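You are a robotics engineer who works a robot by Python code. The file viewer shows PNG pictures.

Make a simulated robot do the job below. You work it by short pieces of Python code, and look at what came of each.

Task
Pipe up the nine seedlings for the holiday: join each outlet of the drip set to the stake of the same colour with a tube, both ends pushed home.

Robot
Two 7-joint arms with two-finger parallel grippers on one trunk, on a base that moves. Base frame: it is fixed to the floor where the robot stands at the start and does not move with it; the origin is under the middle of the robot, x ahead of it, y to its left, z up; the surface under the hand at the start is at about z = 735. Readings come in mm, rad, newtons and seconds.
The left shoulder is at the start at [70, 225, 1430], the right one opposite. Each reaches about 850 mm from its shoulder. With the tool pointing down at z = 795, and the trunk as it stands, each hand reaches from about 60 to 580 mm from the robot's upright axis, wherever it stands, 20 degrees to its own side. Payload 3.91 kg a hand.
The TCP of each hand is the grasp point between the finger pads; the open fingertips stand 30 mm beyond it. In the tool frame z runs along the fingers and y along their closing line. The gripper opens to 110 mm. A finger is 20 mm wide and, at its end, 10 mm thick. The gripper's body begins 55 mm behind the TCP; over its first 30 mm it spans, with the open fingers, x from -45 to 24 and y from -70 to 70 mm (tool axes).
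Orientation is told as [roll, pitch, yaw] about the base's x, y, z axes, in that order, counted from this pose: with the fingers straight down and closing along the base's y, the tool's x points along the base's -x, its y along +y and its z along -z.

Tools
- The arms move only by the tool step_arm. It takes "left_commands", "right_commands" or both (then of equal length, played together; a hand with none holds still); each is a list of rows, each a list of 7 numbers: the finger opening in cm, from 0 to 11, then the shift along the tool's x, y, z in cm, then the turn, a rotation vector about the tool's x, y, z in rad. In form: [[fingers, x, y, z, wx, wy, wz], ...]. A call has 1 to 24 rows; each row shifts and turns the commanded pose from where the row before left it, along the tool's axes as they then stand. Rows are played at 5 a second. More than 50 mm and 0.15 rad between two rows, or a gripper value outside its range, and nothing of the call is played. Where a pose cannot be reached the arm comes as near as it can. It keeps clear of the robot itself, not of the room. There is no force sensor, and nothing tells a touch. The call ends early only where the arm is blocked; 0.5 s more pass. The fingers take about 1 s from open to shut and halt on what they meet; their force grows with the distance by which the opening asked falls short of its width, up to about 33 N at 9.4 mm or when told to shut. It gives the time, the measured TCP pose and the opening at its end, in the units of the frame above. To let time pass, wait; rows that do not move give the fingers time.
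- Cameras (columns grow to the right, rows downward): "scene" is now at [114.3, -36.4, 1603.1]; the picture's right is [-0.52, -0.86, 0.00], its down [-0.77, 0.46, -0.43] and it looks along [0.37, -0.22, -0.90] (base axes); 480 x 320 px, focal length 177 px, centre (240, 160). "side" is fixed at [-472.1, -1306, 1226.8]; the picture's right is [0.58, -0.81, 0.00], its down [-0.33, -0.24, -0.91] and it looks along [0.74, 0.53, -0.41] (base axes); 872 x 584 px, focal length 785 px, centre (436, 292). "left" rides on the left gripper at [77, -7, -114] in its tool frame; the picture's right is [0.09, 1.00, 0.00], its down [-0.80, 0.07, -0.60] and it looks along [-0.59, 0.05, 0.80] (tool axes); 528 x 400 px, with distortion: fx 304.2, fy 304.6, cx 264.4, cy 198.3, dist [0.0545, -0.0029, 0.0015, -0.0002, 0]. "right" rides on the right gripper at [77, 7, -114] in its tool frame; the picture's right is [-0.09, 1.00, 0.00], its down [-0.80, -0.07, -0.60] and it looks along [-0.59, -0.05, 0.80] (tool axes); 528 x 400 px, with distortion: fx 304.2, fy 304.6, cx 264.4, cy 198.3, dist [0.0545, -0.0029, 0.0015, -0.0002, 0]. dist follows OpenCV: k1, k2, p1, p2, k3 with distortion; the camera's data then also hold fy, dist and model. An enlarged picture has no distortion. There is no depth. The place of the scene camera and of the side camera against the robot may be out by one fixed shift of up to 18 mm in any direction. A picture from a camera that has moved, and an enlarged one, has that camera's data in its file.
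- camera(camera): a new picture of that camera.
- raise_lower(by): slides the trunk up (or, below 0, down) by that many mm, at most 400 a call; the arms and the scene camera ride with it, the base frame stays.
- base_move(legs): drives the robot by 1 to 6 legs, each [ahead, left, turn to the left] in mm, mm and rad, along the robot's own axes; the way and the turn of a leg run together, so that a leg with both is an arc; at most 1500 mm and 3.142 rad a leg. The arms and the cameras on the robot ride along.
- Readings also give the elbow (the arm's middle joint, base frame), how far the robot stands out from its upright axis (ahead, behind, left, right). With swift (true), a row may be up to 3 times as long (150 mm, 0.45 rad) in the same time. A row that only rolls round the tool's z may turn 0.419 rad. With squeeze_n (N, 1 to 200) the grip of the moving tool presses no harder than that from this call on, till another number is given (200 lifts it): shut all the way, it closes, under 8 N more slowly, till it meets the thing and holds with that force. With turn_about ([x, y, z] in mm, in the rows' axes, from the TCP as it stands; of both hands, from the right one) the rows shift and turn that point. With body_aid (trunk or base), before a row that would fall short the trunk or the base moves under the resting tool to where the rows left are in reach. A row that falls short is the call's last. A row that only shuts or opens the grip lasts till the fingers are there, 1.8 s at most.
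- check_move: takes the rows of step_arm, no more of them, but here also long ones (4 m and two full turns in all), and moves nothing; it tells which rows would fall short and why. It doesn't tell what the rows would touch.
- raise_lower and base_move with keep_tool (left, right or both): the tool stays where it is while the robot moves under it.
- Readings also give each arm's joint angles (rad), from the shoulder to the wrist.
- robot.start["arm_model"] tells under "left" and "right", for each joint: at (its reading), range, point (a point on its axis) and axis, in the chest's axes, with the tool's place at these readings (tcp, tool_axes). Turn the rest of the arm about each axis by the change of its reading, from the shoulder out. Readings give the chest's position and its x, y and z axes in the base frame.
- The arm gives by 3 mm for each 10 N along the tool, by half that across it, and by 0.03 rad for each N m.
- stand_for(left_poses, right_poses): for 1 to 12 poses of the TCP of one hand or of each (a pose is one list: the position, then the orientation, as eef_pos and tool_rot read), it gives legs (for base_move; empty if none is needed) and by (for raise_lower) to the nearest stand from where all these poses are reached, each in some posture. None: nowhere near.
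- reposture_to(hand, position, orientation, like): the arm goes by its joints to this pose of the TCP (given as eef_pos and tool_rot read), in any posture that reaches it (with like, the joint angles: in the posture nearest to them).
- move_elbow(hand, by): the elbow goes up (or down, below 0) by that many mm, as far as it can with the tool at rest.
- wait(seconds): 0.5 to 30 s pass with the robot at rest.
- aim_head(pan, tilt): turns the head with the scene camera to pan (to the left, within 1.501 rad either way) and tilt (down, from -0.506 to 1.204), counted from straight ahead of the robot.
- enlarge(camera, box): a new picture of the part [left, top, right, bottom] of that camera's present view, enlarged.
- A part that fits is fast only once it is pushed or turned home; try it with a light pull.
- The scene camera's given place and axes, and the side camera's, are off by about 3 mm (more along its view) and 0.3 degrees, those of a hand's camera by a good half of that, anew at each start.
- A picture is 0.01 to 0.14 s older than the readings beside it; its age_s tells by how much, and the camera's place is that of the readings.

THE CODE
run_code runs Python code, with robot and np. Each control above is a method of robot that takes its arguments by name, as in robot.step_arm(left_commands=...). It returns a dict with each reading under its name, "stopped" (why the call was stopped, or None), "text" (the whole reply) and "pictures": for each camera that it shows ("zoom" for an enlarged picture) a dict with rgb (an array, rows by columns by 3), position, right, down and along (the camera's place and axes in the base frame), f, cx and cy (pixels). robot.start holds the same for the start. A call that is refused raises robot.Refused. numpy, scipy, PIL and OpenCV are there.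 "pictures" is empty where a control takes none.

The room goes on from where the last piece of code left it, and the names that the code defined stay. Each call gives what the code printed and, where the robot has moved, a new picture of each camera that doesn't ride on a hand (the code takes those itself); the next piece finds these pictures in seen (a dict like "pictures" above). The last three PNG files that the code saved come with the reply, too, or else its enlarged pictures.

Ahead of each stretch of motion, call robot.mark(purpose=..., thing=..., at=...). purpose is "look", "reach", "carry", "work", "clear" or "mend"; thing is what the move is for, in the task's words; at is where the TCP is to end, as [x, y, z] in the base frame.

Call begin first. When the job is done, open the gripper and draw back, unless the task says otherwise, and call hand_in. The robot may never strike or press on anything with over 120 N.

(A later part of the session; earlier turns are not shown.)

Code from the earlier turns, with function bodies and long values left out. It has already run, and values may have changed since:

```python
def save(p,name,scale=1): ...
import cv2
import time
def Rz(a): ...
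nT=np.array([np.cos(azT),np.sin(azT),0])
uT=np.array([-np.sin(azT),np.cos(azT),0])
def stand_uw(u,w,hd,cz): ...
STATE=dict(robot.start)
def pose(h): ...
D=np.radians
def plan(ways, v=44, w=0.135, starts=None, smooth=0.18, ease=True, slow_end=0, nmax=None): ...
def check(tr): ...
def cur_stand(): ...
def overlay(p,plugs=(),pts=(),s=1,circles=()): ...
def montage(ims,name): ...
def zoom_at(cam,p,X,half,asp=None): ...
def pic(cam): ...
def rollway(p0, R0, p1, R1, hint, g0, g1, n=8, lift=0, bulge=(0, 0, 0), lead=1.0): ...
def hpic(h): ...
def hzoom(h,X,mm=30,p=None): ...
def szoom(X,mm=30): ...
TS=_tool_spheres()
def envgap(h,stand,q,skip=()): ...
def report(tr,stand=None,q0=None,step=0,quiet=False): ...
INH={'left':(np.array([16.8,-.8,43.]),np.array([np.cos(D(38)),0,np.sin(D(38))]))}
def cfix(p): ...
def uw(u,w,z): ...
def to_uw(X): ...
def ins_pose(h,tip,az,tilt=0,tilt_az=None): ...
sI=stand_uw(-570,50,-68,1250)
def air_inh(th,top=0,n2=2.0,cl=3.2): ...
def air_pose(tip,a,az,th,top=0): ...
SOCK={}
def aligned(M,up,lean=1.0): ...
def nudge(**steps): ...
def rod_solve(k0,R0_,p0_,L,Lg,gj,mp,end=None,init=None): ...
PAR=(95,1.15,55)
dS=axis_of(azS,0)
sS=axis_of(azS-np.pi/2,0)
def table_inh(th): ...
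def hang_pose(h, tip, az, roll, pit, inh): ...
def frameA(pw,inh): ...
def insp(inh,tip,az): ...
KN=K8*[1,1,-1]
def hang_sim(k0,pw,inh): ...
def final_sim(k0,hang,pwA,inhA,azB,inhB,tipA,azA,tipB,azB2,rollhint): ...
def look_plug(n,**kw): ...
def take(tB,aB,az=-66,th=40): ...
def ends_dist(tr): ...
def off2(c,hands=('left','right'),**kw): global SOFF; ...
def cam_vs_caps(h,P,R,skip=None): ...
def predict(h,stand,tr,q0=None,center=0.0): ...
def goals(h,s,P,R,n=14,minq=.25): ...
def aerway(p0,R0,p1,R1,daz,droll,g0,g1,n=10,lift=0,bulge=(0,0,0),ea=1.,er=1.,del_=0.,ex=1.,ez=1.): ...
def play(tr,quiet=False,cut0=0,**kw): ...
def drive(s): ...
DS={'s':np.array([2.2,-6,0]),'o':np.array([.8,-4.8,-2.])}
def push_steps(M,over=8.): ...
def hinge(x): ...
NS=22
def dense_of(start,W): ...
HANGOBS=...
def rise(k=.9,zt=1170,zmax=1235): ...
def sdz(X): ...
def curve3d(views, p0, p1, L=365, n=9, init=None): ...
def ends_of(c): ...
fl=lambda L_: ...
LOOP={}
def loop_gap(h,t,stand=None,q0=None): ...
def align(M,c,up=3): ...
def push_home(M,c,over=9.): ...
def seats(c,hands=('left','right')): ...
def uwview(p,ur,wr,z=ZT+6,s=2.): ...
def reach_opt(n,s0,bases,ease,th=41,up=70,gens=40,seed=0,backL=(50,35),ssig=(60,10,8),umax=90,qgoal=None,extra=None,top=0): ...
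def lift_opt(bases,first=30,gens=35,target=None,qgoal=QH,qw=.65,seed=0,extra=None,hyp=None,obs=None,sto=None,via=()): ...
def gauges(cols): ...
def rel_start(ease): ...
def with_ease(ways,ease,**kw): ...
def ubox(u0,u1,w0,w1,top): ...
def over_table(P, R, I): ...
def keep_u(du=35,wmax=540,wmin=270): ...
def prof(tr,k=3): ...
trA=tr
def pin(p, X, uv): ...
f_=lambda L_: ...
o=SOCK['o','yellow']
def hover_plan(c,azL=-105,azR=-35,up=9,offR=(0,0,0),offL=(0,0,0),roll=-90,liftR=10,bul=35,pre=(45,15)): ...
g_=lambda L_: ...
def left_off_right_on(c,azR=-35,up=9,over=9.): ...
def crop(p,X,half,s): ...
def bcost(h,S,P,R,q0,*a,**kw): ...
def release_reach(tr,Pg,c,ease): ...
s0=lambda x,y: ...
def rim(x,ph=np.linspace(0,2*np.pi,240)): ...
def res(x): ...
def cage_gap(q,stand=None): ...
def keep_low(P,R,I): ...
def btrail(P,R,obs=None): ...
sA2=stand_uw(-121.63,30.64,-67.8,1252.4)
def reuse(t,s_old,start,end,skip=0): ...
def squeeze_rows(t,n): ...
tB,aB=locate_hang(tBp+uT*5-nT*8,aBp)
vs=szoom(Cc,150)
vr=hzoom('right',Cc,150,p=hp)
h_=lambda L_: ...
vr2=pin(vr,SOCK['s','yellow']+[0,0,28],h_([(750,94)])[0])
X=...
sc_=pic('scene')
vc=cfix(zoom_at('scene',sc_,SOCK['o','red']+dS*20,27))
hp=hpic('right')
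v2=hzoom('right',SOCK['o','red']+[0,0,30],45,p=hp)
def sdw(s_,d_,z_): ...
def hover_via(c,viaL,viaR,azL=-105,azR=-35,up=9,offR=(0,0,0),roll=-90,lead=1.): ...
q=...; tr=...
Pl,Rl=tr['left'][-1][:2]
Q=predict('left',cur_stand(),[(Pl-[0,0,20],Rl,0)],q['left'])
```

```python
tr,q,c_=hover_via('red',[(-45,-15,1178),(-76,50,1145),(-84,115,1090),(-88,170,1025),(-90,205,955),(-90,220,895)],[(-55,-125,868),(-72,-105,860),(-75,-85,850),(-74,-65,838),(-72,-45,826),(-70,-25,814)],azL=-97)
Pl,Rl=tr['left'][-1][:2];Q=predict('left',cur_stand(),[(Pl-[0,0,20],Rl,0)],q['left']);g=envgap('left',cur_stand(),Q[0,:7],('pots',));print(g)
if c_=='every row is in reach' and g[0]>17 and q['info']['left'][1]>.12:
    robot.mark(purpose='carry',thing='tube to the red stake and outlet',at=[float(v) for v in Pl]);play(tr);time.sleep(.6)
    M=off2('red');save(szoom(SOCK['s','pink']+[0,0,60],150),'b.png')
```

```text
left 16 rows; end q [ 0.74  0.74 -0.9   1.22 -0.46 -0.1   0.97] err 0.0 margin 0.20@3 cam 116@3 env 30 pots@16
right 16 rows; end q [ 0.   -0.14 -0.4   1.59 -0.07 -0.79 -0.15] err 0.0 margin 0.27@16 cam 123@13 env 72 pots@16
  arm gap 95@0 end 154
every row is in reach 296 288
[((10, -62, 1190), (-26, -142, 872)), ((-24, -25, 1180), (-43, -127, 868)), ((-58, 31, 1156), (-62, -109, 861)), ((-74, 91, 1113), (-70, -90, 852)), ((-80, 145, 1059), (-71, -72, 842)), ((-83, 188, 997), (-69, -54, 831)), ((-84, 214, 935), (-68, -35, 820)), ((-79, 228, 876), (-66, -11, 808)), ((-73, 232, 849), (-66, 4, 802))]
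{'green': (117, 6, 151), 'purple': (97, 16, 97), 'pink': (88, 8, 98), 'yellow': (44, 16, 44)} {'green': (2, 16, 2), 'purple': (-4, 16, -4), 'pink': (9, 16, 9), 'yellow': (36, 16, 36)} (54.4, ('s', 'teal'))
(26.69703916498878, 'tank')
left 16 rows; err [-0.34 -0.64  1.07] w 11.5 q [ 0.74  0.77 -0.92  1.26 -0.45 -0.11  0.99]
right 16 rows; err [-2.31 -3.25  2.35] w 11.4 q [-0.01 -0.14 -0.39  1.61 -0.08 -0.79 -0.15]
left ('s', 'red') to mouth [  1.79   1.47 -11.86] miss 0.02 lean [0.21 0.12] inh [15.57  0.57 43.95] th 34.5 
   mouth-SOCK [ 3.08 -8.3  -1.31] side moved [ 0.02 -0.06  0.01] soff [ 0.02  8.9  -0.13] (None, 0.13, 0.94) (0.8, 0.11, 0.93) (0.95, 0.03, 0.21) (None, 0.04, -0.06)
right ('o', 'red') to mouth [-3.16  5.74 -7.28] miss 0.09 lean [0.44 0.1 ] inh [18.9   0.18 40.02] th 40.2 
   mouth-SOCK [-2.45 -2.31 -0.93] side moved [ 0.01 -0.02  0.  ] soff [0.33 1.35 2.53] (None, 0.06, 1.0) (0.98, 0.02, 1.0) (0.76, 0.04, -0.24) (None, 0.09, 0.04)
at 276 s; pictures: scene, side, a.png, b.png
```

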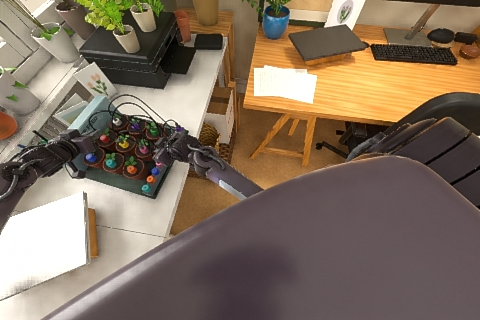

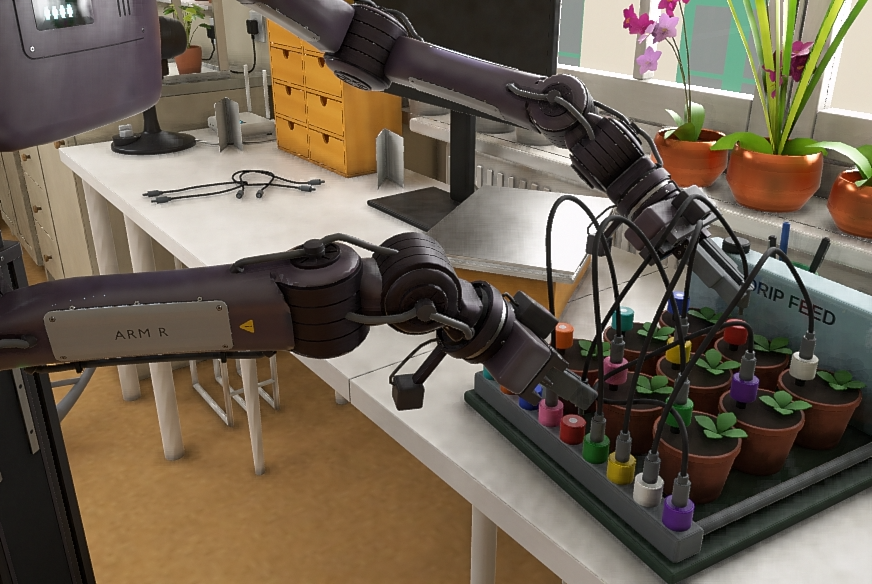

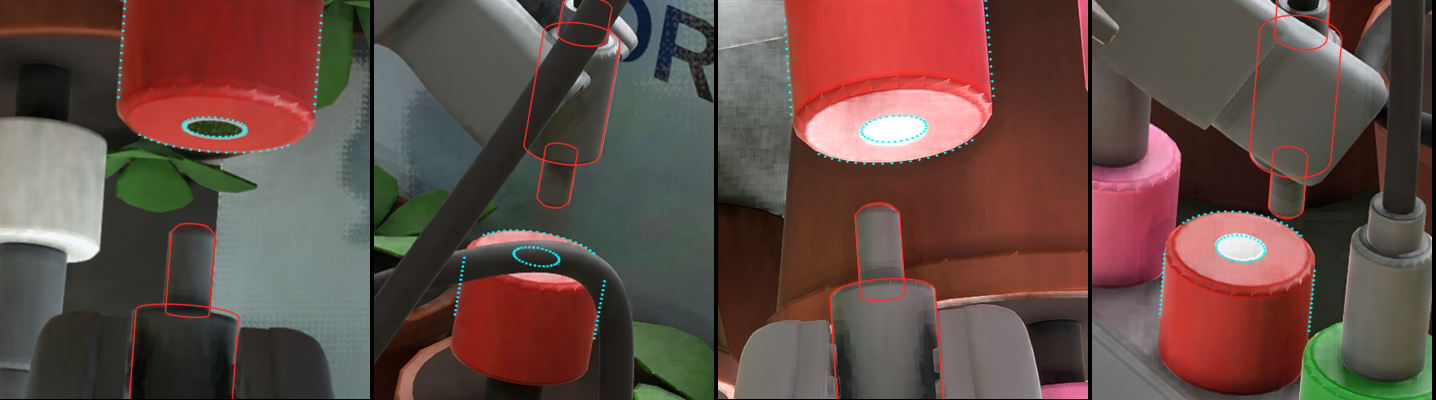

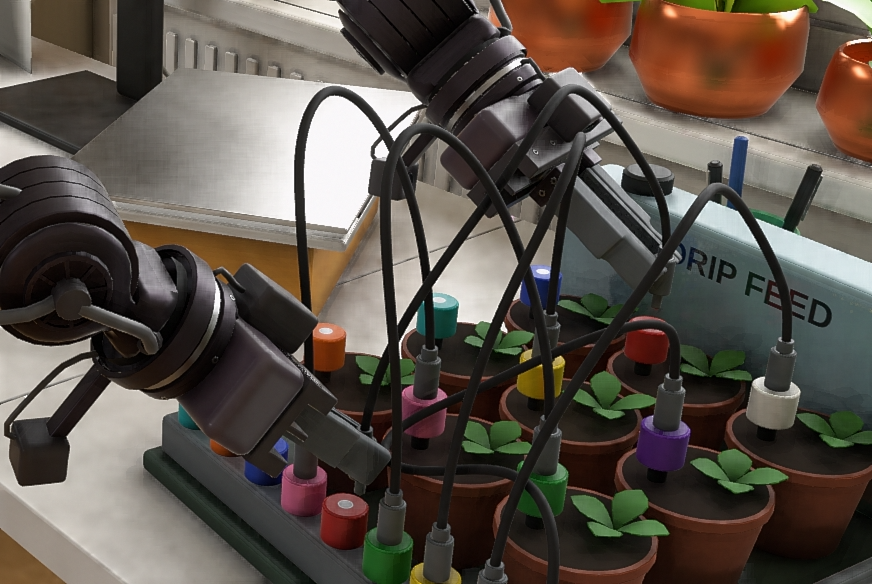

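```python
M=align(M,'red')
```

```text
left ('s', 'red') to mouth [-0.48  0.19 -2.71] miss 0.05 lean [-0.35  0.41] inh [15.5  0.3 43.9] th 33.8 
   mouth-SOCK [ 2.56 -8.54 -0.56] side moved [ 0.02 -0.06  0.01] soff [ 0.19  9.04 -0.67] (None, 0.08, 0.99) (0.9, 0.11, 1.0) (0.94, 0.03, 0.18) (None, 0.04, -0.07)
right ('o', 'red') to mouth [ 0.02  0.13 -3.89] miss 0.06 lean [ 2.2  -2.12] inh [18.7   0.19 39.96] th 43.2 
   mouth-SOCK [-1.88 -1.25 -0.1 ] side moved [-0.01 -0.03 -0.03] soff [0.39 0.57 1.16] (None, 0.06, 1.0) (1.0, 0.05, 0.94) (0.79, 0.05, -0.31) (None, 0.05, 0.04)
at 277 s; pictures: scene, side, a.png
```

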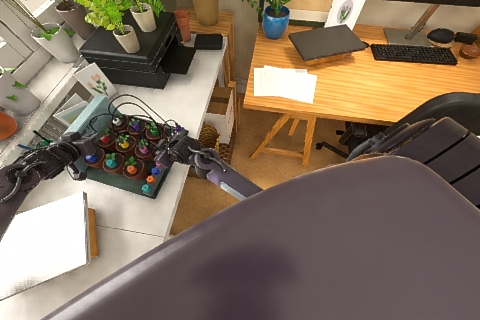

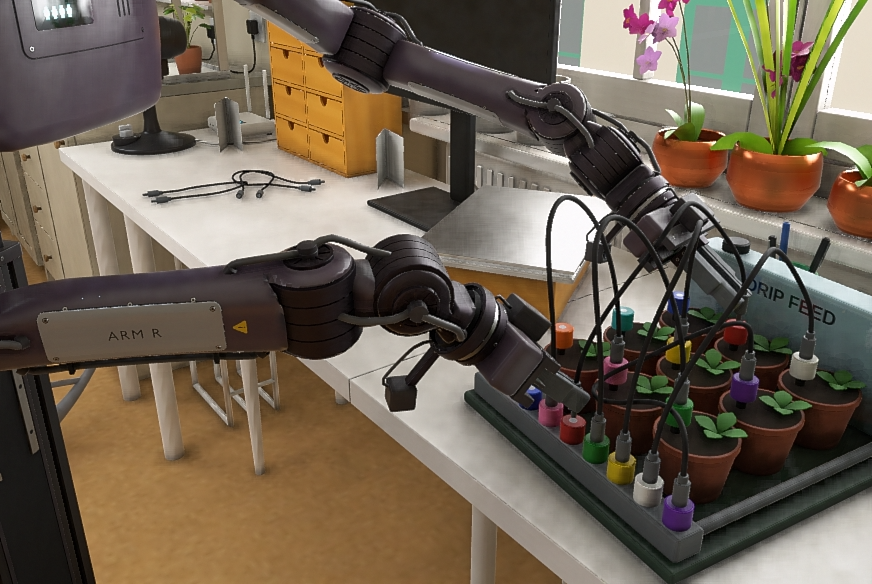

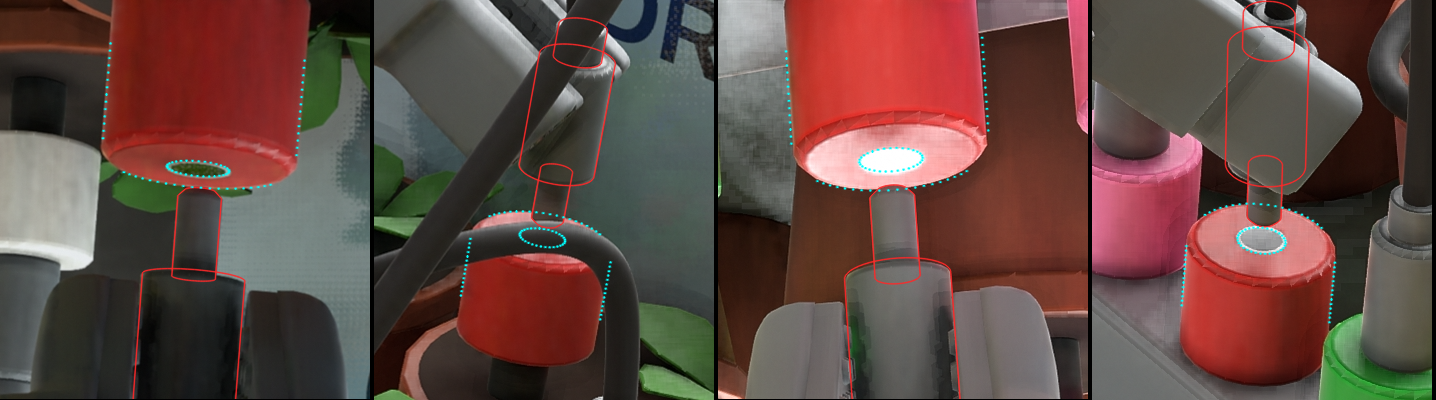

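```python
def push_home(M,c,over=dict(left=9.,right=12.)):
    robot.mark(purpose='work',thing='push the tube end home (%s)'%c,at=[float(v) for v in aligned(next(iter(M.values())),-10.6)[0]])
    S={h:push_steps(m,over[h]) for h,m in M.items()};n=max(map(len,S.values()));S={h:[([0,0,0],0)]*(n-len(s))+s for h,s in S.items()}
    nudge(**S);time.sleep(.4);seats(c,tuple(M));print({h:pose(h)[0]-m['P']-m['d'] for h,m in M.items()})
push_home(M,'red')
```

```text
left gauge -0.40 56 11.5
right gauge -0.50 23 11.4
{'left': array([  0.66,   0.77, -11.31]), 'right': array([ -1.11,   0.13, -11.95])}
at 278 s; pictures: scene, side, a.png
```

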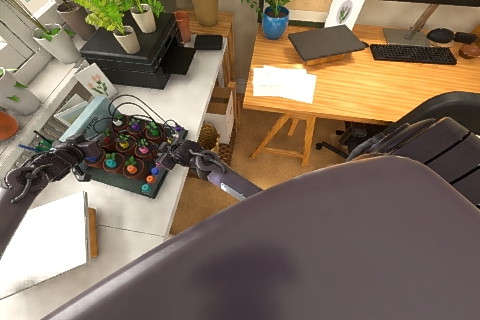

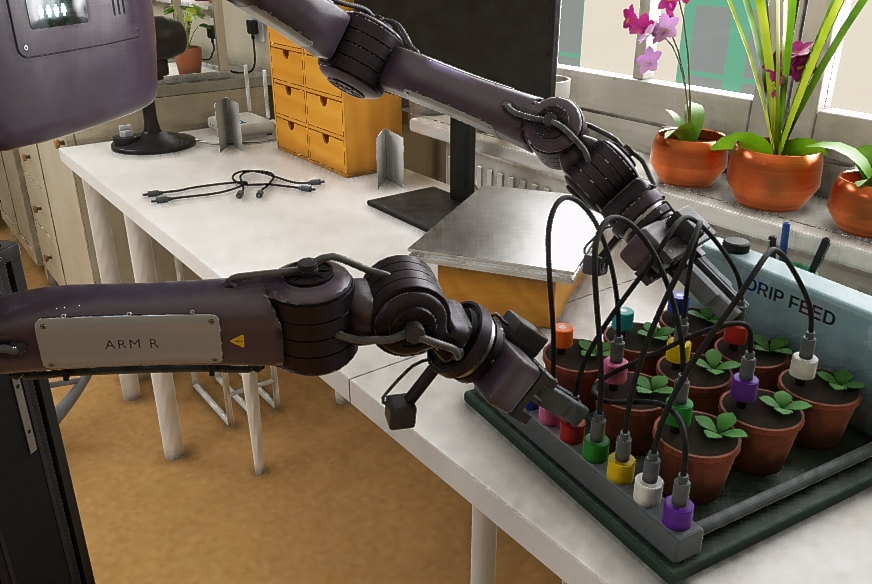

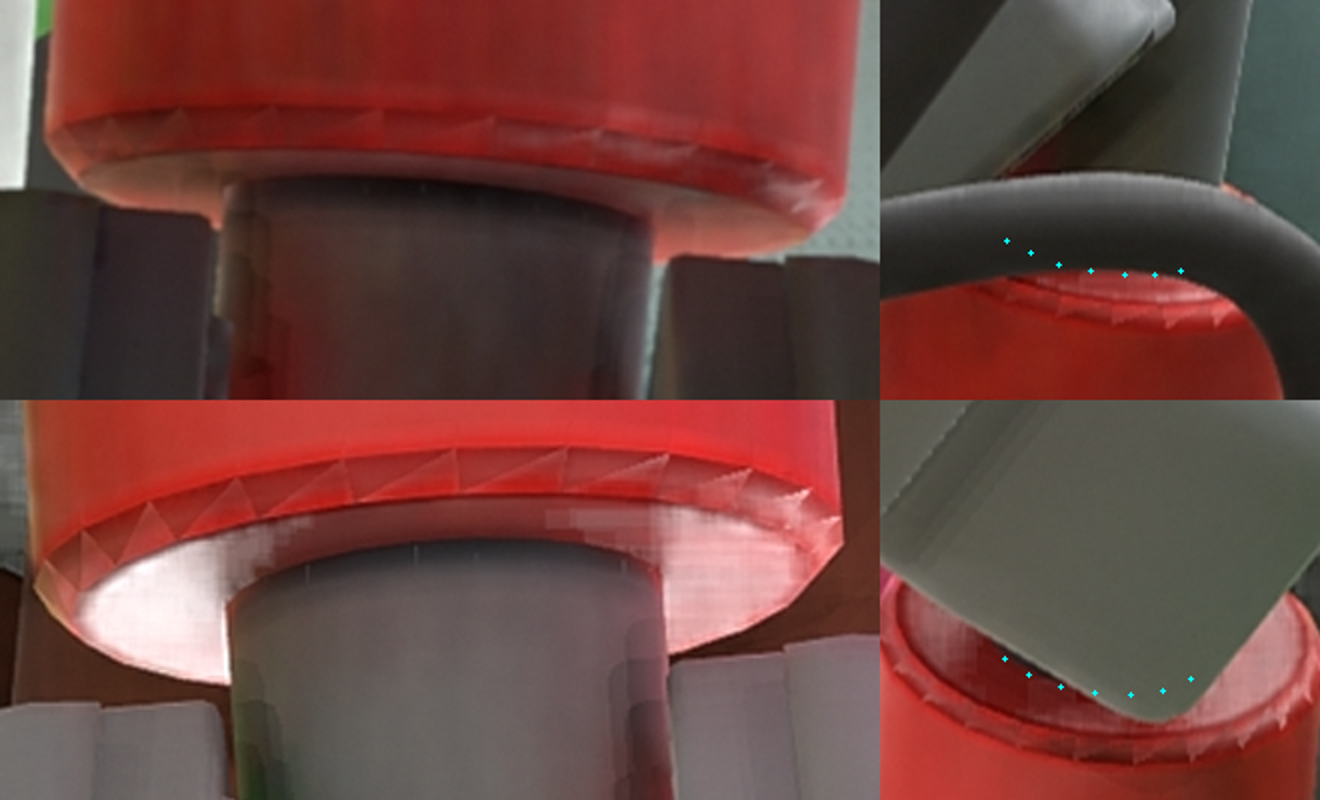

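```python
KM=-KN;inhL=(np.array([15.8,.2,44.3]),np.array([np.cos(D(34.5)),0,np.sin(D(34.5))]))
def hang_info(k0,tip,az,roll,pit=0):
    pw=hang_pose('left',tip,az,roll,pit,inhL);H=hang_sim(k0,pw,inhL);k,X,Rs,E=H;a=Rs[-1,:,0];return pw,H,X[-1]+a*38.7,a
for nm,k0,az,roll in[('usual',KN,-90,90),('mirror',KM,-90,-90),('mirror',KM,-90,90),('mirror',KM,-120,-90),('mirror',KM,-90,-50)]:
    pw,H,t,a=hang_info(k0,uw(-1020,385,1190),az,roll);print(nm,az,roll,'end',to_uw(t).round(),to_uw(a).round(2),'w range',(H[1]@nT).min().round(),(H[1]@nT).max().round(),'E %.2f'%H[3])
pwM,HM,tM,aM=hang_info(KM,uw(-1000,250,1190),-90,-90)
def fin(c,k0,H,pw,azB,hint,azL=-105,azR=-35):
    X=final_sim(k0,H,pw,inhL,D(azB),air_inh(40),SOCK['s',c]-[0,0,10],D(azL),SOCK['o',c]-[0,0,10],D(azR),D(hint));return X
for c in('blue','teal'):
    for azB in(-130,-100,-70,-40):
        X=fin(c,KM,HM,pwM,azB,90);print(c,azB,[tuple(sdz(x).astype(int).tolist()) for x in X[2::4]],'zmin',X[3:-3,2].min().round())
```

```text
usual -90 90 end [-1009.   347.   864.] [-0.1   0.36 -0.93] w range 244.0 348.0 E 52.73
mirror -90 -90 end [-989.  409.  864.] [-0.3  -0.23 -0.93] w range 408.0 474.0 E 52.73
mirror -90 90 end [-969.  209.  846.] [ 0.11 -0.39 -0.91] w range 224.0 348.0 E 53.30
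mirror -120 -90 end [-1005.   421.   864.] [-0.15 -0.35 -0.93] w range 421.0 521.0 E 52.73
mirror -90 -50 end [-983.  427.  910.] [-0.35 -0.11 -0.93] w range 401.0 457.0 E 55.51
blue -130 [(-160, 214, 896), (-133, 162, 902), (-88, 123, 893), (-82, 77, 921), (-120, 36, 902), (-138, 7, 853)] zmin 867.0
blue -100 [(-160, 214, 896), (-135, 161, 904), (-91, 120, 902), (-96, 76, 932), (-130, 38, 904), (-139, 8, 853)] zmin 866.0
blue -70 [(-161, 214, 896), (-137, 160, 906), (-97, 116, 913), (-114, 77, 942), (-142, 42, 903), (-141, 9, 852)] zmin 866.0
blue -40 [(-162, 214, 896), (-140, 160, 910), (-108, 112, 926), (-139, 78, 947), (-153, 47, 899), (-142, 10, 852)] zmin 865.0
teal -130 [(-163, 130, 897), (-144, 78, 918), (-115, 26, 929), (-146, -9, 951), (-190, -6, 911), (-207, 0, 853)] zmin 868.0
teal -100 [(-163, 130, 897), (-149, 77, 919), (-126, 24, 936), (-163, -2, 959), (-200, 2, 914), (-209, 1, 853)] zmin 869.0
teal -70 [(-164, 130, 897), (-154, 76, 921), (-140, 23, 944), (-183, 10, 965), (-210, 12, 913), (-210, 3, 853)] zmin 868.0
teal -40 [(-165, 131, 897), (-162, 77, 925), (-160, 26, 955), (-207, 27, 967), (-219, 25, 910), (-211, 6, 853)] zmin 867.0
at 278 s; pictures: none, as the robot has not moved
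```

```python
def sim_move(k0,H,pwA,azB,c,hint,azL=-100,azR=-35,n=10,lead=1.,bul=(0,0,0),show=True):
    k,X,Rs,E=H;inhB=air_inh(40);aB=Rs[-1,:,0];tB=X[-1]+aB*38.7;PB,RB,_=air_pose(tB,aB,D(azB),40);relB=RB.T@Rs[-1]
    WA=rollway(*pwA,*insp(inhL,SOCK['s',c]-[0,0,10],D(azL)),D(hint),0,0,n=n,lead=lead,bulge=bul);WB=rollway(PB,RB,*insp(inhB,SOCK['o',c]-[0,0,10],D(azR)),0,0,0,n=n,lift=20);gs=[]
    for a_,b_ in zip(WA,WB):
        pa,Ra=frameA(a_[:2],inhL);k,(X,Rs),E=rod_solve(k0,Ra,pa,365,*PAR,end=(frameA(b_[:2],inhB)[0],b_[1]@relB),init=k);Xd=X[2:-2]
        g=[]
        for P,R,_ in(a_,b_): C=P+TS[:,:3]@R.T;g.append((np.linalg.norm(C[:,None]-Xd[None],axis=2)-TS[:,3:]).min())
        gs.append(tuple(int(v) for v in g))
    if show: print(c,'azB',azB,'gaps',gs,'\n    ',[tuple(sdz(x).astype(int).tolist()) for x in X[2::4]],'E %.2f'%E)
    return X
def hang_pert(k0,pw,sg):
    pa,Ra=frameA(pw,inhL);init=k0*.4;init=init+np.array([sg*.06,0,0]);k,(X,Rs),E=rod_solve(k0,Ra,pa,365,*PAR,init=init);a=Rs[-1,:,0];print('hang',sg,to_uw(X[-1]+a*38.7).round(),to_uw(a).round(2),'E %.3f'%E,'twist %.0f'%np.degrees(k[:,0].sum()));return k,X,Rs,E
pwU=hang_pose('left',uw(-1020,385,1190),-90,90,0,inhL)
Hs=[hang_pert(KM,pwU,sg) for sg in(1,-1)]
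for roll in(60,120): hang_pert(KM,hang_pose('left',uw(-1020,385,1190),-90,roll,0,inhL),0)
print('usual attitude');
for azB in(-110,-80,-50): sim_move(KM,Hs[0],pwU,azB,'blue',-90,bul=[0,0,50])
print('mirrored attitude');pwM,HM,tM,aM=hang_info(KM,uw(-1000,290,1190),-90,-90)
for azB in(-80,-50): sim_move(KM,HM,pwM,azB,'blue',90,bul=[0,0,50])
```

```text
hang 1 [-969.  209.  846.] [ 0.11 -0.39 -0.91] E 53.304 twist -0
hang -1 [-969.  209.  846.] [ 0.11 -0.39 -0.91] E 53.304 twist 0
hang 0 [-918.  227.  876.] [ 0.32 -0.25 -0.91] E 55.555 twist 21
hang 0 [-994.  229.  820.] [-0.03 -0.4  -0.92] E 51.297 twist -9
usual attitude
blue azB -110 gaps [(26, 25), (26, 25), (25, 24), (24, 23), (24, 23), (23, 22), (23, 22), (23, 22), (23, 23), (24, 24)] 
     [(-166, 215, 896), (-185, 161, 894), (-220, 129, 856), (-235, 77, 857), (-192, 39, 872), (-147, 7, 851)] E 43.02
blue azB -80 gaps [(26, 26), (26, 26), (25, 25), (24, 25), (24, 24), (23, 24), (23, 23), (23, 23), (23, 24), (24, 24)] 
     [(-166, 215, 896), (-187, 162, 892), (-220, 135, 850), (-231, 83, 843), (-190, 45, 864), (-147, 8, 850)] E 43.41
blue azB -50 gaps [(26, 27), (26, 27), (25, 27), (25, 27), (24, 26), (24, 26), (23, 26), (23, 25), (23, 25), (24, 25)] 
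     [(-166, 214, 896), (-185, 163, 886), (-211, 143, 835), (-214, 93, 820), (-179, 56, 852), (-145, 10, 850)] E 43.88
mirrored attitude
blue azB -80 gaps [(27, 25), (26, 25), (25, 25), (23, 25), (19, 24), (5, 24), (-6, 24), (-16, 24), (24, 26), (26, 28)] 
     [(-161, 214, 896), (-135, 161, 907), (-95, 117, 913), (-111, 75, 941), (-139, 40, 904), (-141, 8, 853)] E 42.84
blue azB -50 gaps [(27, 26), (26, 26), (25, 26), (23, 26), (22, 26), (7, 26), (-6, 25), (-7, 25), (23, 26), (26, 28)] 
     [(-161, 214, 896), (-139, 160, 911), (-106, 114, 926), (-135, 77, 947), (-151, 45, 901), (-142, 10, 852)] E 43.16
at 278 s; pictures: none, as the robot has not moved
```

```python
def sim_ways(k0,H,WA,WB,relB,draw=None,inhB=None,inhA=None):
    k=H[0];inhB=inhB or air_inh(40);inhA=inhA or inhL;gs=[];Xs=[]
    for a_,b_ in zip(WA,WB):
        pa,Ra=frameA(a_[:2],inhA);k,(X,Rs),E=rod_solve(k0,Ra,pa,365,*PAR,end=(frameA(b_[:2],inhB)[0],b_[1]@relB),init=k);Xs.append(X)
        Xd=np.concatenate([X[2:-2],(X[2:-3]+X[3:-2])/2]);gs.append(tuple(int((np.linalg.norm((P+TS[:,:3]@R.T)[:,None]-Xd[None],axis=2)-TS[:,3:]).min()) for P,R,_ in(a_,b_)))
    if draw:
        ims=[]
        for X,a_,b_ in list(zip(Xs,WA,WB))[::max(1,len(Xs)//6)]:
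            col=[]
            for f in(lambda v:((v-o)@sS*.5+190,170-(v-o)@dS*.5),lambda v:((v-o)@dS*.5+120,(1300-v[2])*.5)):
                im=np.full((290,270,3),255,np.uint8);I_=lambda v:tuple(int(t) for t in f(v))
                for (P,R,_),cl in((a_,(0,0,255)),(b_,(0,150,0))):
                    for s_ in TS: cv2.circle(im,I_(P+R@s_[:3]),int(s_[3]*.5),cl,1)
                for L_ in LOOP.values(): cv2.polylines(im,[np.array([I_(v) for v in L_[::4]])],False,(190,190,190),1)
                cv2.polylines(im,[np.array([I_(v) for v in X])],False,(255,0,0),2);col.append(im)
            ims.append(np.concatenate(col,0))
        montage(ims,draw)
    return gs,Xs
def trial(pwA,azB,c,hint,azL=-100,azR=-35,n=12,lead=1.,bul=(0,0,0),er=1.,draw=None):
    H=hang_sim(KM,pwA,inhL);k,X,Rs,E=H;inhB=air_inh(40);aB=Rs[-1,:,0];tB=X[-1]+aB*38.7;PB,RB,_=air_pose(tB,aB,D(azB),40);relB=RB.T@Rs[-1]
    WA=aerway(*pwA,*insp(inhL,SOCK['s',c]-[0,0,10],D(azL)),0,hint,0,0,n=n,bulge=bul,er=er);WB=rollway(PB,RB,*insp(inhB,SOCK['o',c]-[0,0,10],D(azR)),0,0,0,n=n,lift=20)
    gs,Xs=sim_ways(KM,H,WA,WB,relB,draw);print('end',to_uw(tB).round(),to_uw(aB).round(2),'gaps',[g[0] for g in gs],min(g[1] for g in gs),[tuple(sdz(x).astype(int).tolist()) for x in Xs[-1][6:20:4]])
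trial(pwM,-60,'blue',90,bul=[0,0,50],draw='a.png')
trial(pwM,-60,'blue',90,bul=[0,0,50],er=.45,draw='b.png')
```

```text
end [-969.  314.  864.] [-0.3  -0.23 -0.93] gaps [27, 26, 25, 24, 23, 22, 8, 0, -7, -2, 24, 26] 25 [(-138, 161, 909), (-101, 115, 922), (-126, 76, 946), (-147, 43, 903)]
end [-969.  314.  864.] [-0.3  -0.23 -0.93] gaps [24, 22, 21, 16, 8, 6, -6, -6, -15, 17, 24, 26] 24 [(-138, 161, 909), (-101, 115, 922), (-126, 76, 946), (-147, 43, 903)]
at 278 s; pictures: a.png, b.png
```

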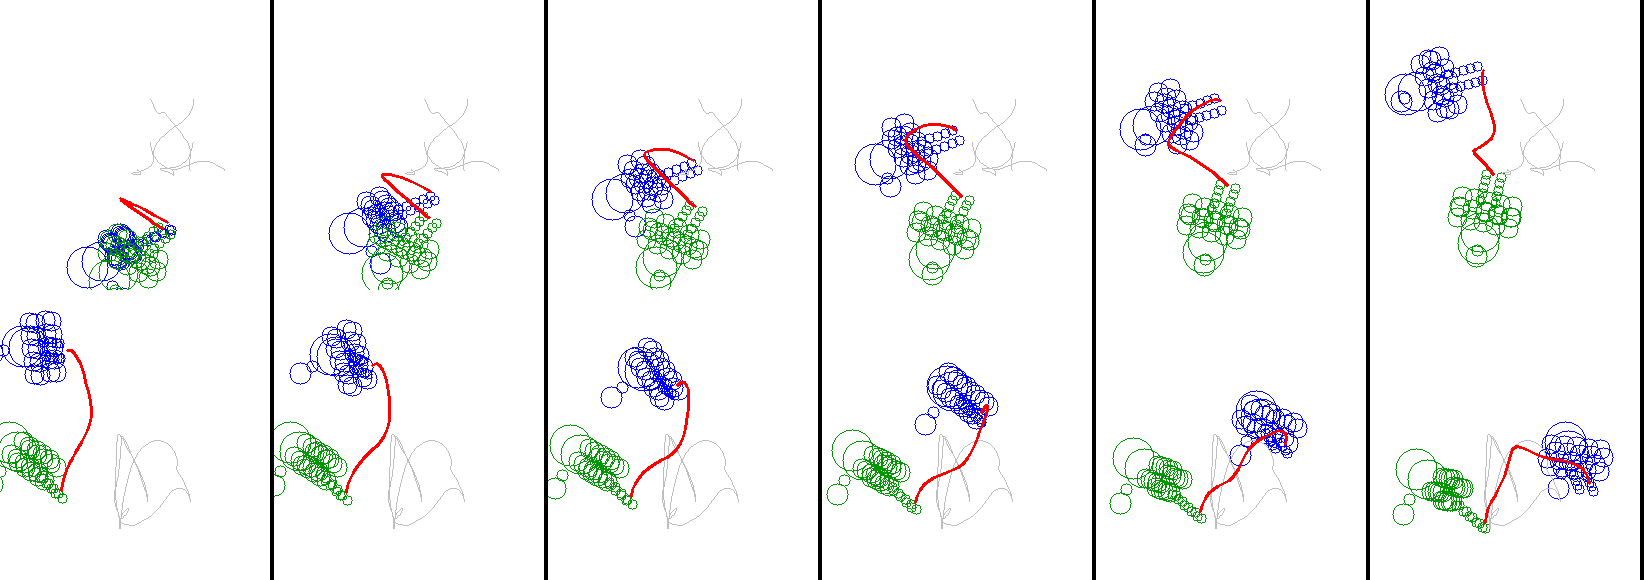

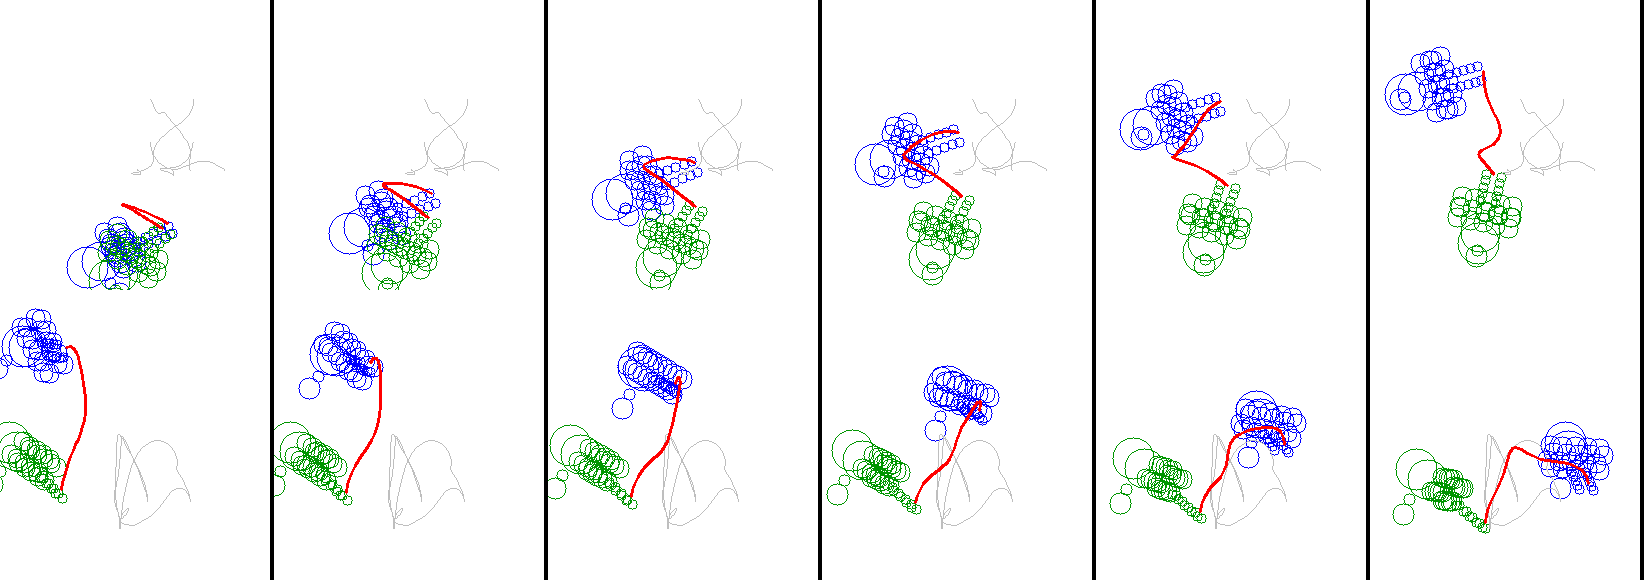

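```python
def trial2(roll=90,az=-90,azB=-80,dip=0,bs=0,azL=-100,azR=-35,daz=0,n=10,c='blue',draw=None,k0=KM,tip=uw(-1020,440,1190),bsR=0,ez=50):
    pwA=hang_pose('left',tip,az,roll,0,inhL);H=hang_sim(k0,pwA,inhL);k,X,Rs,E=H;inhB=air_inh(40);aB=Rs[-1,:,0];tB=X[-1]+aB*38.7;PB,RB,_=air_pose(tB,aB,D(azB),40);relB=RB.T@Rs[-1]
    WA=aerway(*pwA,*insp(inhL,SOCK['s',c]-[0,0,10],D(azL)),0,-90,0,0,n=n,bulge=sS*bs+[0,0,ez],del_=dip);WB=rollway(PB,RB,*insp(inhB,SOCK['o',c]-[0,0,10],D(azR)),0,0,0,n=n,lift=20,bulge=sS*bsR)
    WA=[(p,Rz(D(daz)*4*t*(1-t))@R,g) for (p,R,g),t in zip(WA,np.linspace(0,1,n+1)[1:])]
    gs,Xs=sim_ways(k0,H,WA,WB,relB,draw);return [int(((X-(X[0]+X[-1])/2)@sS)[8:17].mean()) for X in Xs],min(g[0] for g in gs),[tuple(sdz(x).astype(int).tolist()) for x in Xs[-1][6:20:4]],to_uw(tB).round()
t0=time.time()
for kw in[dict(),dict(azB=-120),dict(azB=-40),dict(dip=-25),dict(dip=-25,azB=-120),dict(dip=-25,azB=-40),dict(daz=30),dict(daz=-30),dict(bs=-60),dict(roll=120),dict(roll=60),dict(dip=-35,daz=25,bs=-40)]:
    print(kw,*trial2(**kw))
print(time.time()-t0)
```

```text
{} [2, -1, -7, -16, -30, -46, -60, -68, -72, -70] 23 [(-187, 162, 892), (-220, 135, 850), (-231, 83, 843), (-190, 45, 864)] [-969.  264.  846.]
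{'azB': -120} [1, -4, -12, -25, -41, -56, -67, -74, -75, -71] 23 [(-185, 160, 895), (-219, 127, 858), (-236, 76, 861), (-192, 37, 874)] [-969.  264.  846.]
{'azB': -40} [4, 3, 2, 1, 0, 8, 47, 64, 71, 73] 25 [(-120, 174, 896), (-79, 154, 857), (-71, 103, 840), (-106, 59, 861)] [-969.  264.  846.]
{'dip': -25} [-1, -9, -18, -28, -41, -55, -65, -70, -71, -70] 24 [(-187, 162, 892), (-220, 135, 850), (-232, 83, 843), (-190, 45, 864)] [-969.  264.  846.]
{'dip': -25, 'azB': -120} [-2, -11, -23, -37, -53, -65, -72, -74, -74, -71] 24 [(-185, 160, 895), (-219, 127, 858), (-236, 76, 861), (-192, 37, 874)] [-969.  264.  846.]
{'dip': -25, 'azB': -40} [0, -3, -6, -3, 16, 41, 58, 68, 74, 73] 27 [(-120, 174, 896), (-79, 154, 857), (-71, 103, 840), (-106, 59, 861)] [-969.  264.  846.]
{'daz': 30} [7, 12, 18, 24, 30, 34, 35, 27, -57, -70] 23 [(-187, 162, 892), (-220, 135, 850), (-231, 83, 843), (-189, 45, 864)] [-969.  264.  846.]
{'daz': -30} [-4, -17, -33, -49, -63, -75, -82, -84, -81, -70] 24 [(-187, 162, 892), (-220, 135, 850), (-232, 83, 843), (-190, 45, 864)] [-969.  264.  846.]
{'bs': -60} [-2, -10, -20, -30, -41, -52, -62, -69, -72, -70] 24 [(-187, 162, 892), (-220, 135, 850), (-231, 83, 843), (-190, 45, 864)] [-969.  264.  846.]
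{'roll': 120} [-22, -29, -38, -48, -59, -68, -75, -78, -77, -71] 23 [(-186, 161, 894), (-220, 130, 855), (-235, 78, 854), (-191, 40, 870)] [-994.  284.  820.]
{'roll': 60} [36, 41, 45, 51, 58, 64, 70, 74, 75, 73] 23 [(-120, 174, 897), (-79, 154, 857), (-70, 103, 841), (-106, 58, 862)] [-918.  282.  876.]
{'dip': -35, 'daz': 25, 'bs': -40} [0, -2, 0, 7, 19, 30, 41, 47, 44, -70] 24 [(-187, 162, 892), (-220, 135, 850), (-231, 83, 843), (-189, 45, 864)] [-969.  264.  846.]
21.803038835525513
at 278 s; pictures: none, as the robot has not moved
```

```python
t0=time.time();EASE=dict(left=9.,right=11.5)
tr,sP,Pg,Rg,c_=reach_opt('T3r',(-270,45,-68),[[-0.1,1.65,-1.5,1.25,-0.7,0.88,1.95]],EASE,gens=45,ssig=(25,10,5));print(time.time()-t0)
for kw in[dict(roll=60,azB=-55),dict(roll=60,azB=-75),dict(roll=72,azB=-55),dict(roll=72,azB=-75)]: print(kw,*trial2(**kw))
```

```text
cost 9.4 rows 16.3 err 0.0 marg 0.28 cam 148 gap 55 arm 230 sweep 134 stand [-207.    4.] -68 pick q [ 0.08  1.48 -1.39  1.09 -1.03  0.73  1.84] err 0.0 m 0.44 cam 148 gap 124
left 22 rows; end q [ 0.08  1.72 -1.4   1.34 -1.01  0.75  1.89] err 0.0 margin 0.29@17 cam 148@22 env 9 pots@0
right 22 rows; end q [-0.7  -0.02 -0.53  2.19  0.46 -0.28 -0.09] err 0.0 margin 0.28@2 cam 125@6 env 59 pots@0
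  arm gap 159@2 end 303
every row is in reach {'left': (112.26080068783108, 'table'), 'right': (217.1202724335062, 'table')}
[array([-949.,  680.,  866.]), array([-862.,  667.,  926.]), array([-726.,  641.,  932.]), array([-591.,  607.,  937.]), array([-458.,  576.,  917.]), array([-329.,  542.,  875.]), array([-213.,  497.,  839.])] {'green': (149, 0, 518), 'purple': (100, 2, 607), 'pink': (96, 0, 469), 'yellow': (35, 0, 579)}
42.818790674209595
{'roll': 60, 'azB': -55} [37, 43, 49, 56, 63, 69, 75, 78, 79, 78] 23 [(-122, 173, 899), (-77, 149, 864), (-62, 97, 856), (-100, 52, 869)] [-918.  282.  876.]
{'roll': 60, 'azB': -75} [37, 41, 46, 52, 59, 66, 71, 75, 76, 75] 23 [(-121, 174, 897), (-78, 153, 859), (-68, 102, 844), (-104, 57, 863)] [-918.  282.  876.]
{'roll': 72, 'azB': -55} [23, 26, 30, 35, 44, 55, 64, 71, 75, 75] 24 [(-121, 174, 897), (-78, 153, 859), (-68, 102, 844), (-104, 57, 863)] [-942.  268.  864.]
{'roll': 72, 'azB': -75} [22, 23, 25, 27, 31, 40, 52, 61, 66, 66] 24 [(-121, 174, 894), (-83, 156, 850), (-81, 106, 830), (-114, 63, 856)] [-942.  268.  864.]
at 278 s; pictures: scene, side
```

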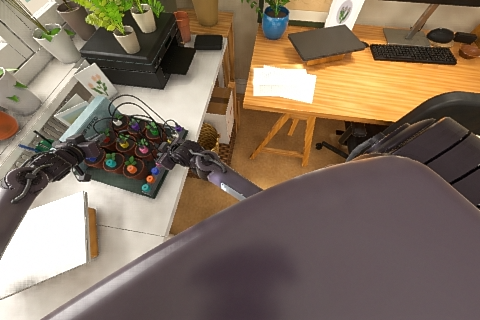

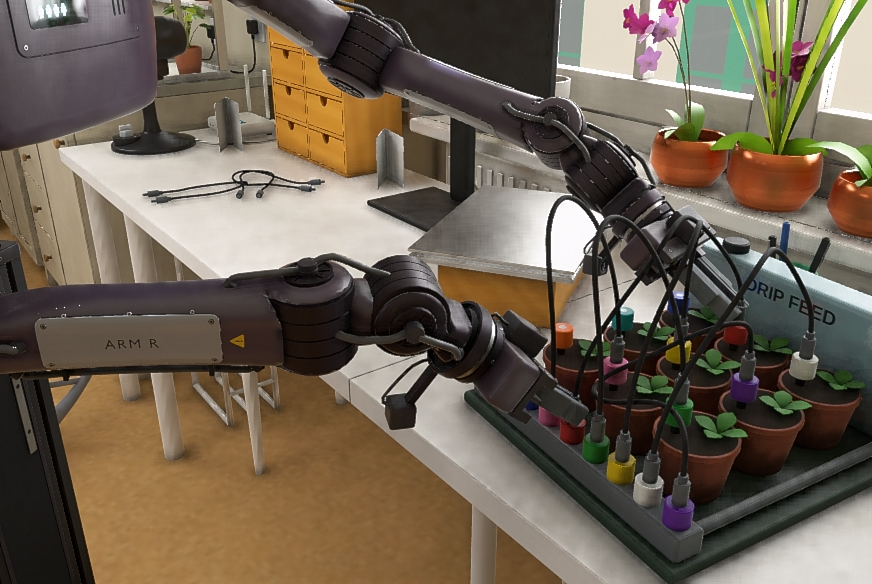

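```python
pwT=hang_pose('left',uw(-1095,480,1186),-90,63,0,inhL);H=hang_sim(KM,pwT,inhL);print('end',to_uw(H[1][-1]+H[2][-1,:,0]*38.7).round(),goals('left',sI,*pwT,n=8)[:3])
HO2={k:v for k,v in HANGOBS.items() if k not in('T3','T45')}
def over_hook(P,R,I):
    U=P@uT;Wd=P@nT;z=P[:,:,2];low=np.clip((1135-z)/30,0,1);wt=np.minimum(440+(z-764)*.55,605)
    return ((low*(hinge(abs(U-172)-28)+hinge(abs(Wd-wt)-30))).max(1)/12)**2+(hinge(z.max(1)-1240)/30)**2+(hinge(1135-z[:,NS*2//3:]).max(1)/20)**2
inh0=INH['left'];INH['left']=table_inh(41);t0=time.time()
for s_ in[sP,stand_uw(-290,45,-68,sP[3])]:
    qp=predict('left',s_,[(Pg+[0,0,70],Rg,0),(Pg,Rg,0)],np.array([0.,1.65,-1.45,1.25,-0.85,0.8,1.9]))[-1];print(qp.round(2))
    lift_opt([dict(t=trA['left'],s=sA2,skip=1)],extra=over_hook,hyp=(s_,qp[:7],Pg,Rg),gens=50,qw=1.,target=pwT,obs=HO2)
INH['left']=inh0;print(time.time()-t0)
```

```text
end [-999.  317.  869.] [array([ 0.72,  0.42, -0.86,  1.89,  0.19, -0.74, -0.44]), array([ 0.46,  0.1 , -0.54,  1.89,  0.1 , -0.7 , -0.85]), array([ 1.4 ,  0.66, -1.6 ,  1.88,  0.27, -0.82,  0.22])]
[  0.04   1.48  -1.35   1.08  -1.04   0.72   1.84   0.     0.     0.43 150.24]
cost 18.6 rows 48.0 err 0.0 marg 0.25 cam 137 gap 53 arm 147 trail 0 exit 32 [ 0.57  0.26 -0.68  1.89  0.15 -0.71 -0.66]
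[array([164., 443., 795.]), array([146., 470., 830.]), array([148., 507., 869.]), array([171., 556., 928.]), array([ 197.,  602., 1002.]), array([ 191.,  627., 1078.]), array([  95.,  620., 1134.]), array([-123.,  587., 1158.]), array([-359.,  550., 1165.]), array([-565.,  518., 1173.]), array([-708.,  462., 1191.]), array([-693.,  407., 1193.])]
[ -0.06   1.49  -1.6    1.05  -0.65   0.87   1.95   0.     0.     0.82 142.91]
cost 19.4 rows 48.1 err 0.1 marg 0.23 cam 135 gap 52 arm 170 trail 3 exit 32 [ 0.62  0.32 -0.74  1.89  0.17 -0.72 -0.58]
[array([164., 443., 795.]), array([168., 472., 866.]), array([179., 509., 926.]), array([195., 552., 987.]), array([ 202.,  593., 1045.]), array([ 178.,  617., 1097.]), array([  72.,  617., 1134.]), array([-146.,  597., 1148.]), array([-381.,  575., 1155.]), array([-595.,  555., 1167.]), array([-759.,  503., 1189.]), array([-777.,  448., 1193.])]
69.16132140159607
at 278 s; pictures: none, as the robot has not moved
```

```python
release_reach(tr,Pg,'red',EASE);drive(sP);time.sleep(.4)
tP,azP,im=look_plug('T3r');montage([im,overlay(hpic('left'))],'a.png');montage(gauges(['red','pink']),'b.png');vsR=szoom(SOCK['s','pink']+[0,0,60],150);save(vsR,'c.png')
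```

```text
left 19 rows; err [ 1.61  1.39 14.9 ] w 29.8 q [ 0.17  1.76 -1.47  1.37 -1.05  0.73  1.88]
right 19 rows; err [ 0.76 -2.69  7.14] w 39.5 q [-0.66  0.01 -0.57  2.21  0.52 -0.34 -0.1 ]
base None [-209.36    6.15 1253.5 ] -67.9 t 287.6
T3r [432.61  29.2  741.59] moved [-1.95 -2.4  -1.41] az 159.1 el 1.0 (np.float64(0.87), 0.11, 1.0)
o red -0.1 48; s red -0.35 70; o pink -0.05 83; s pink -0.05 96;
at 288 s; pictures: scene, side, a.png, b.png, c.png
```

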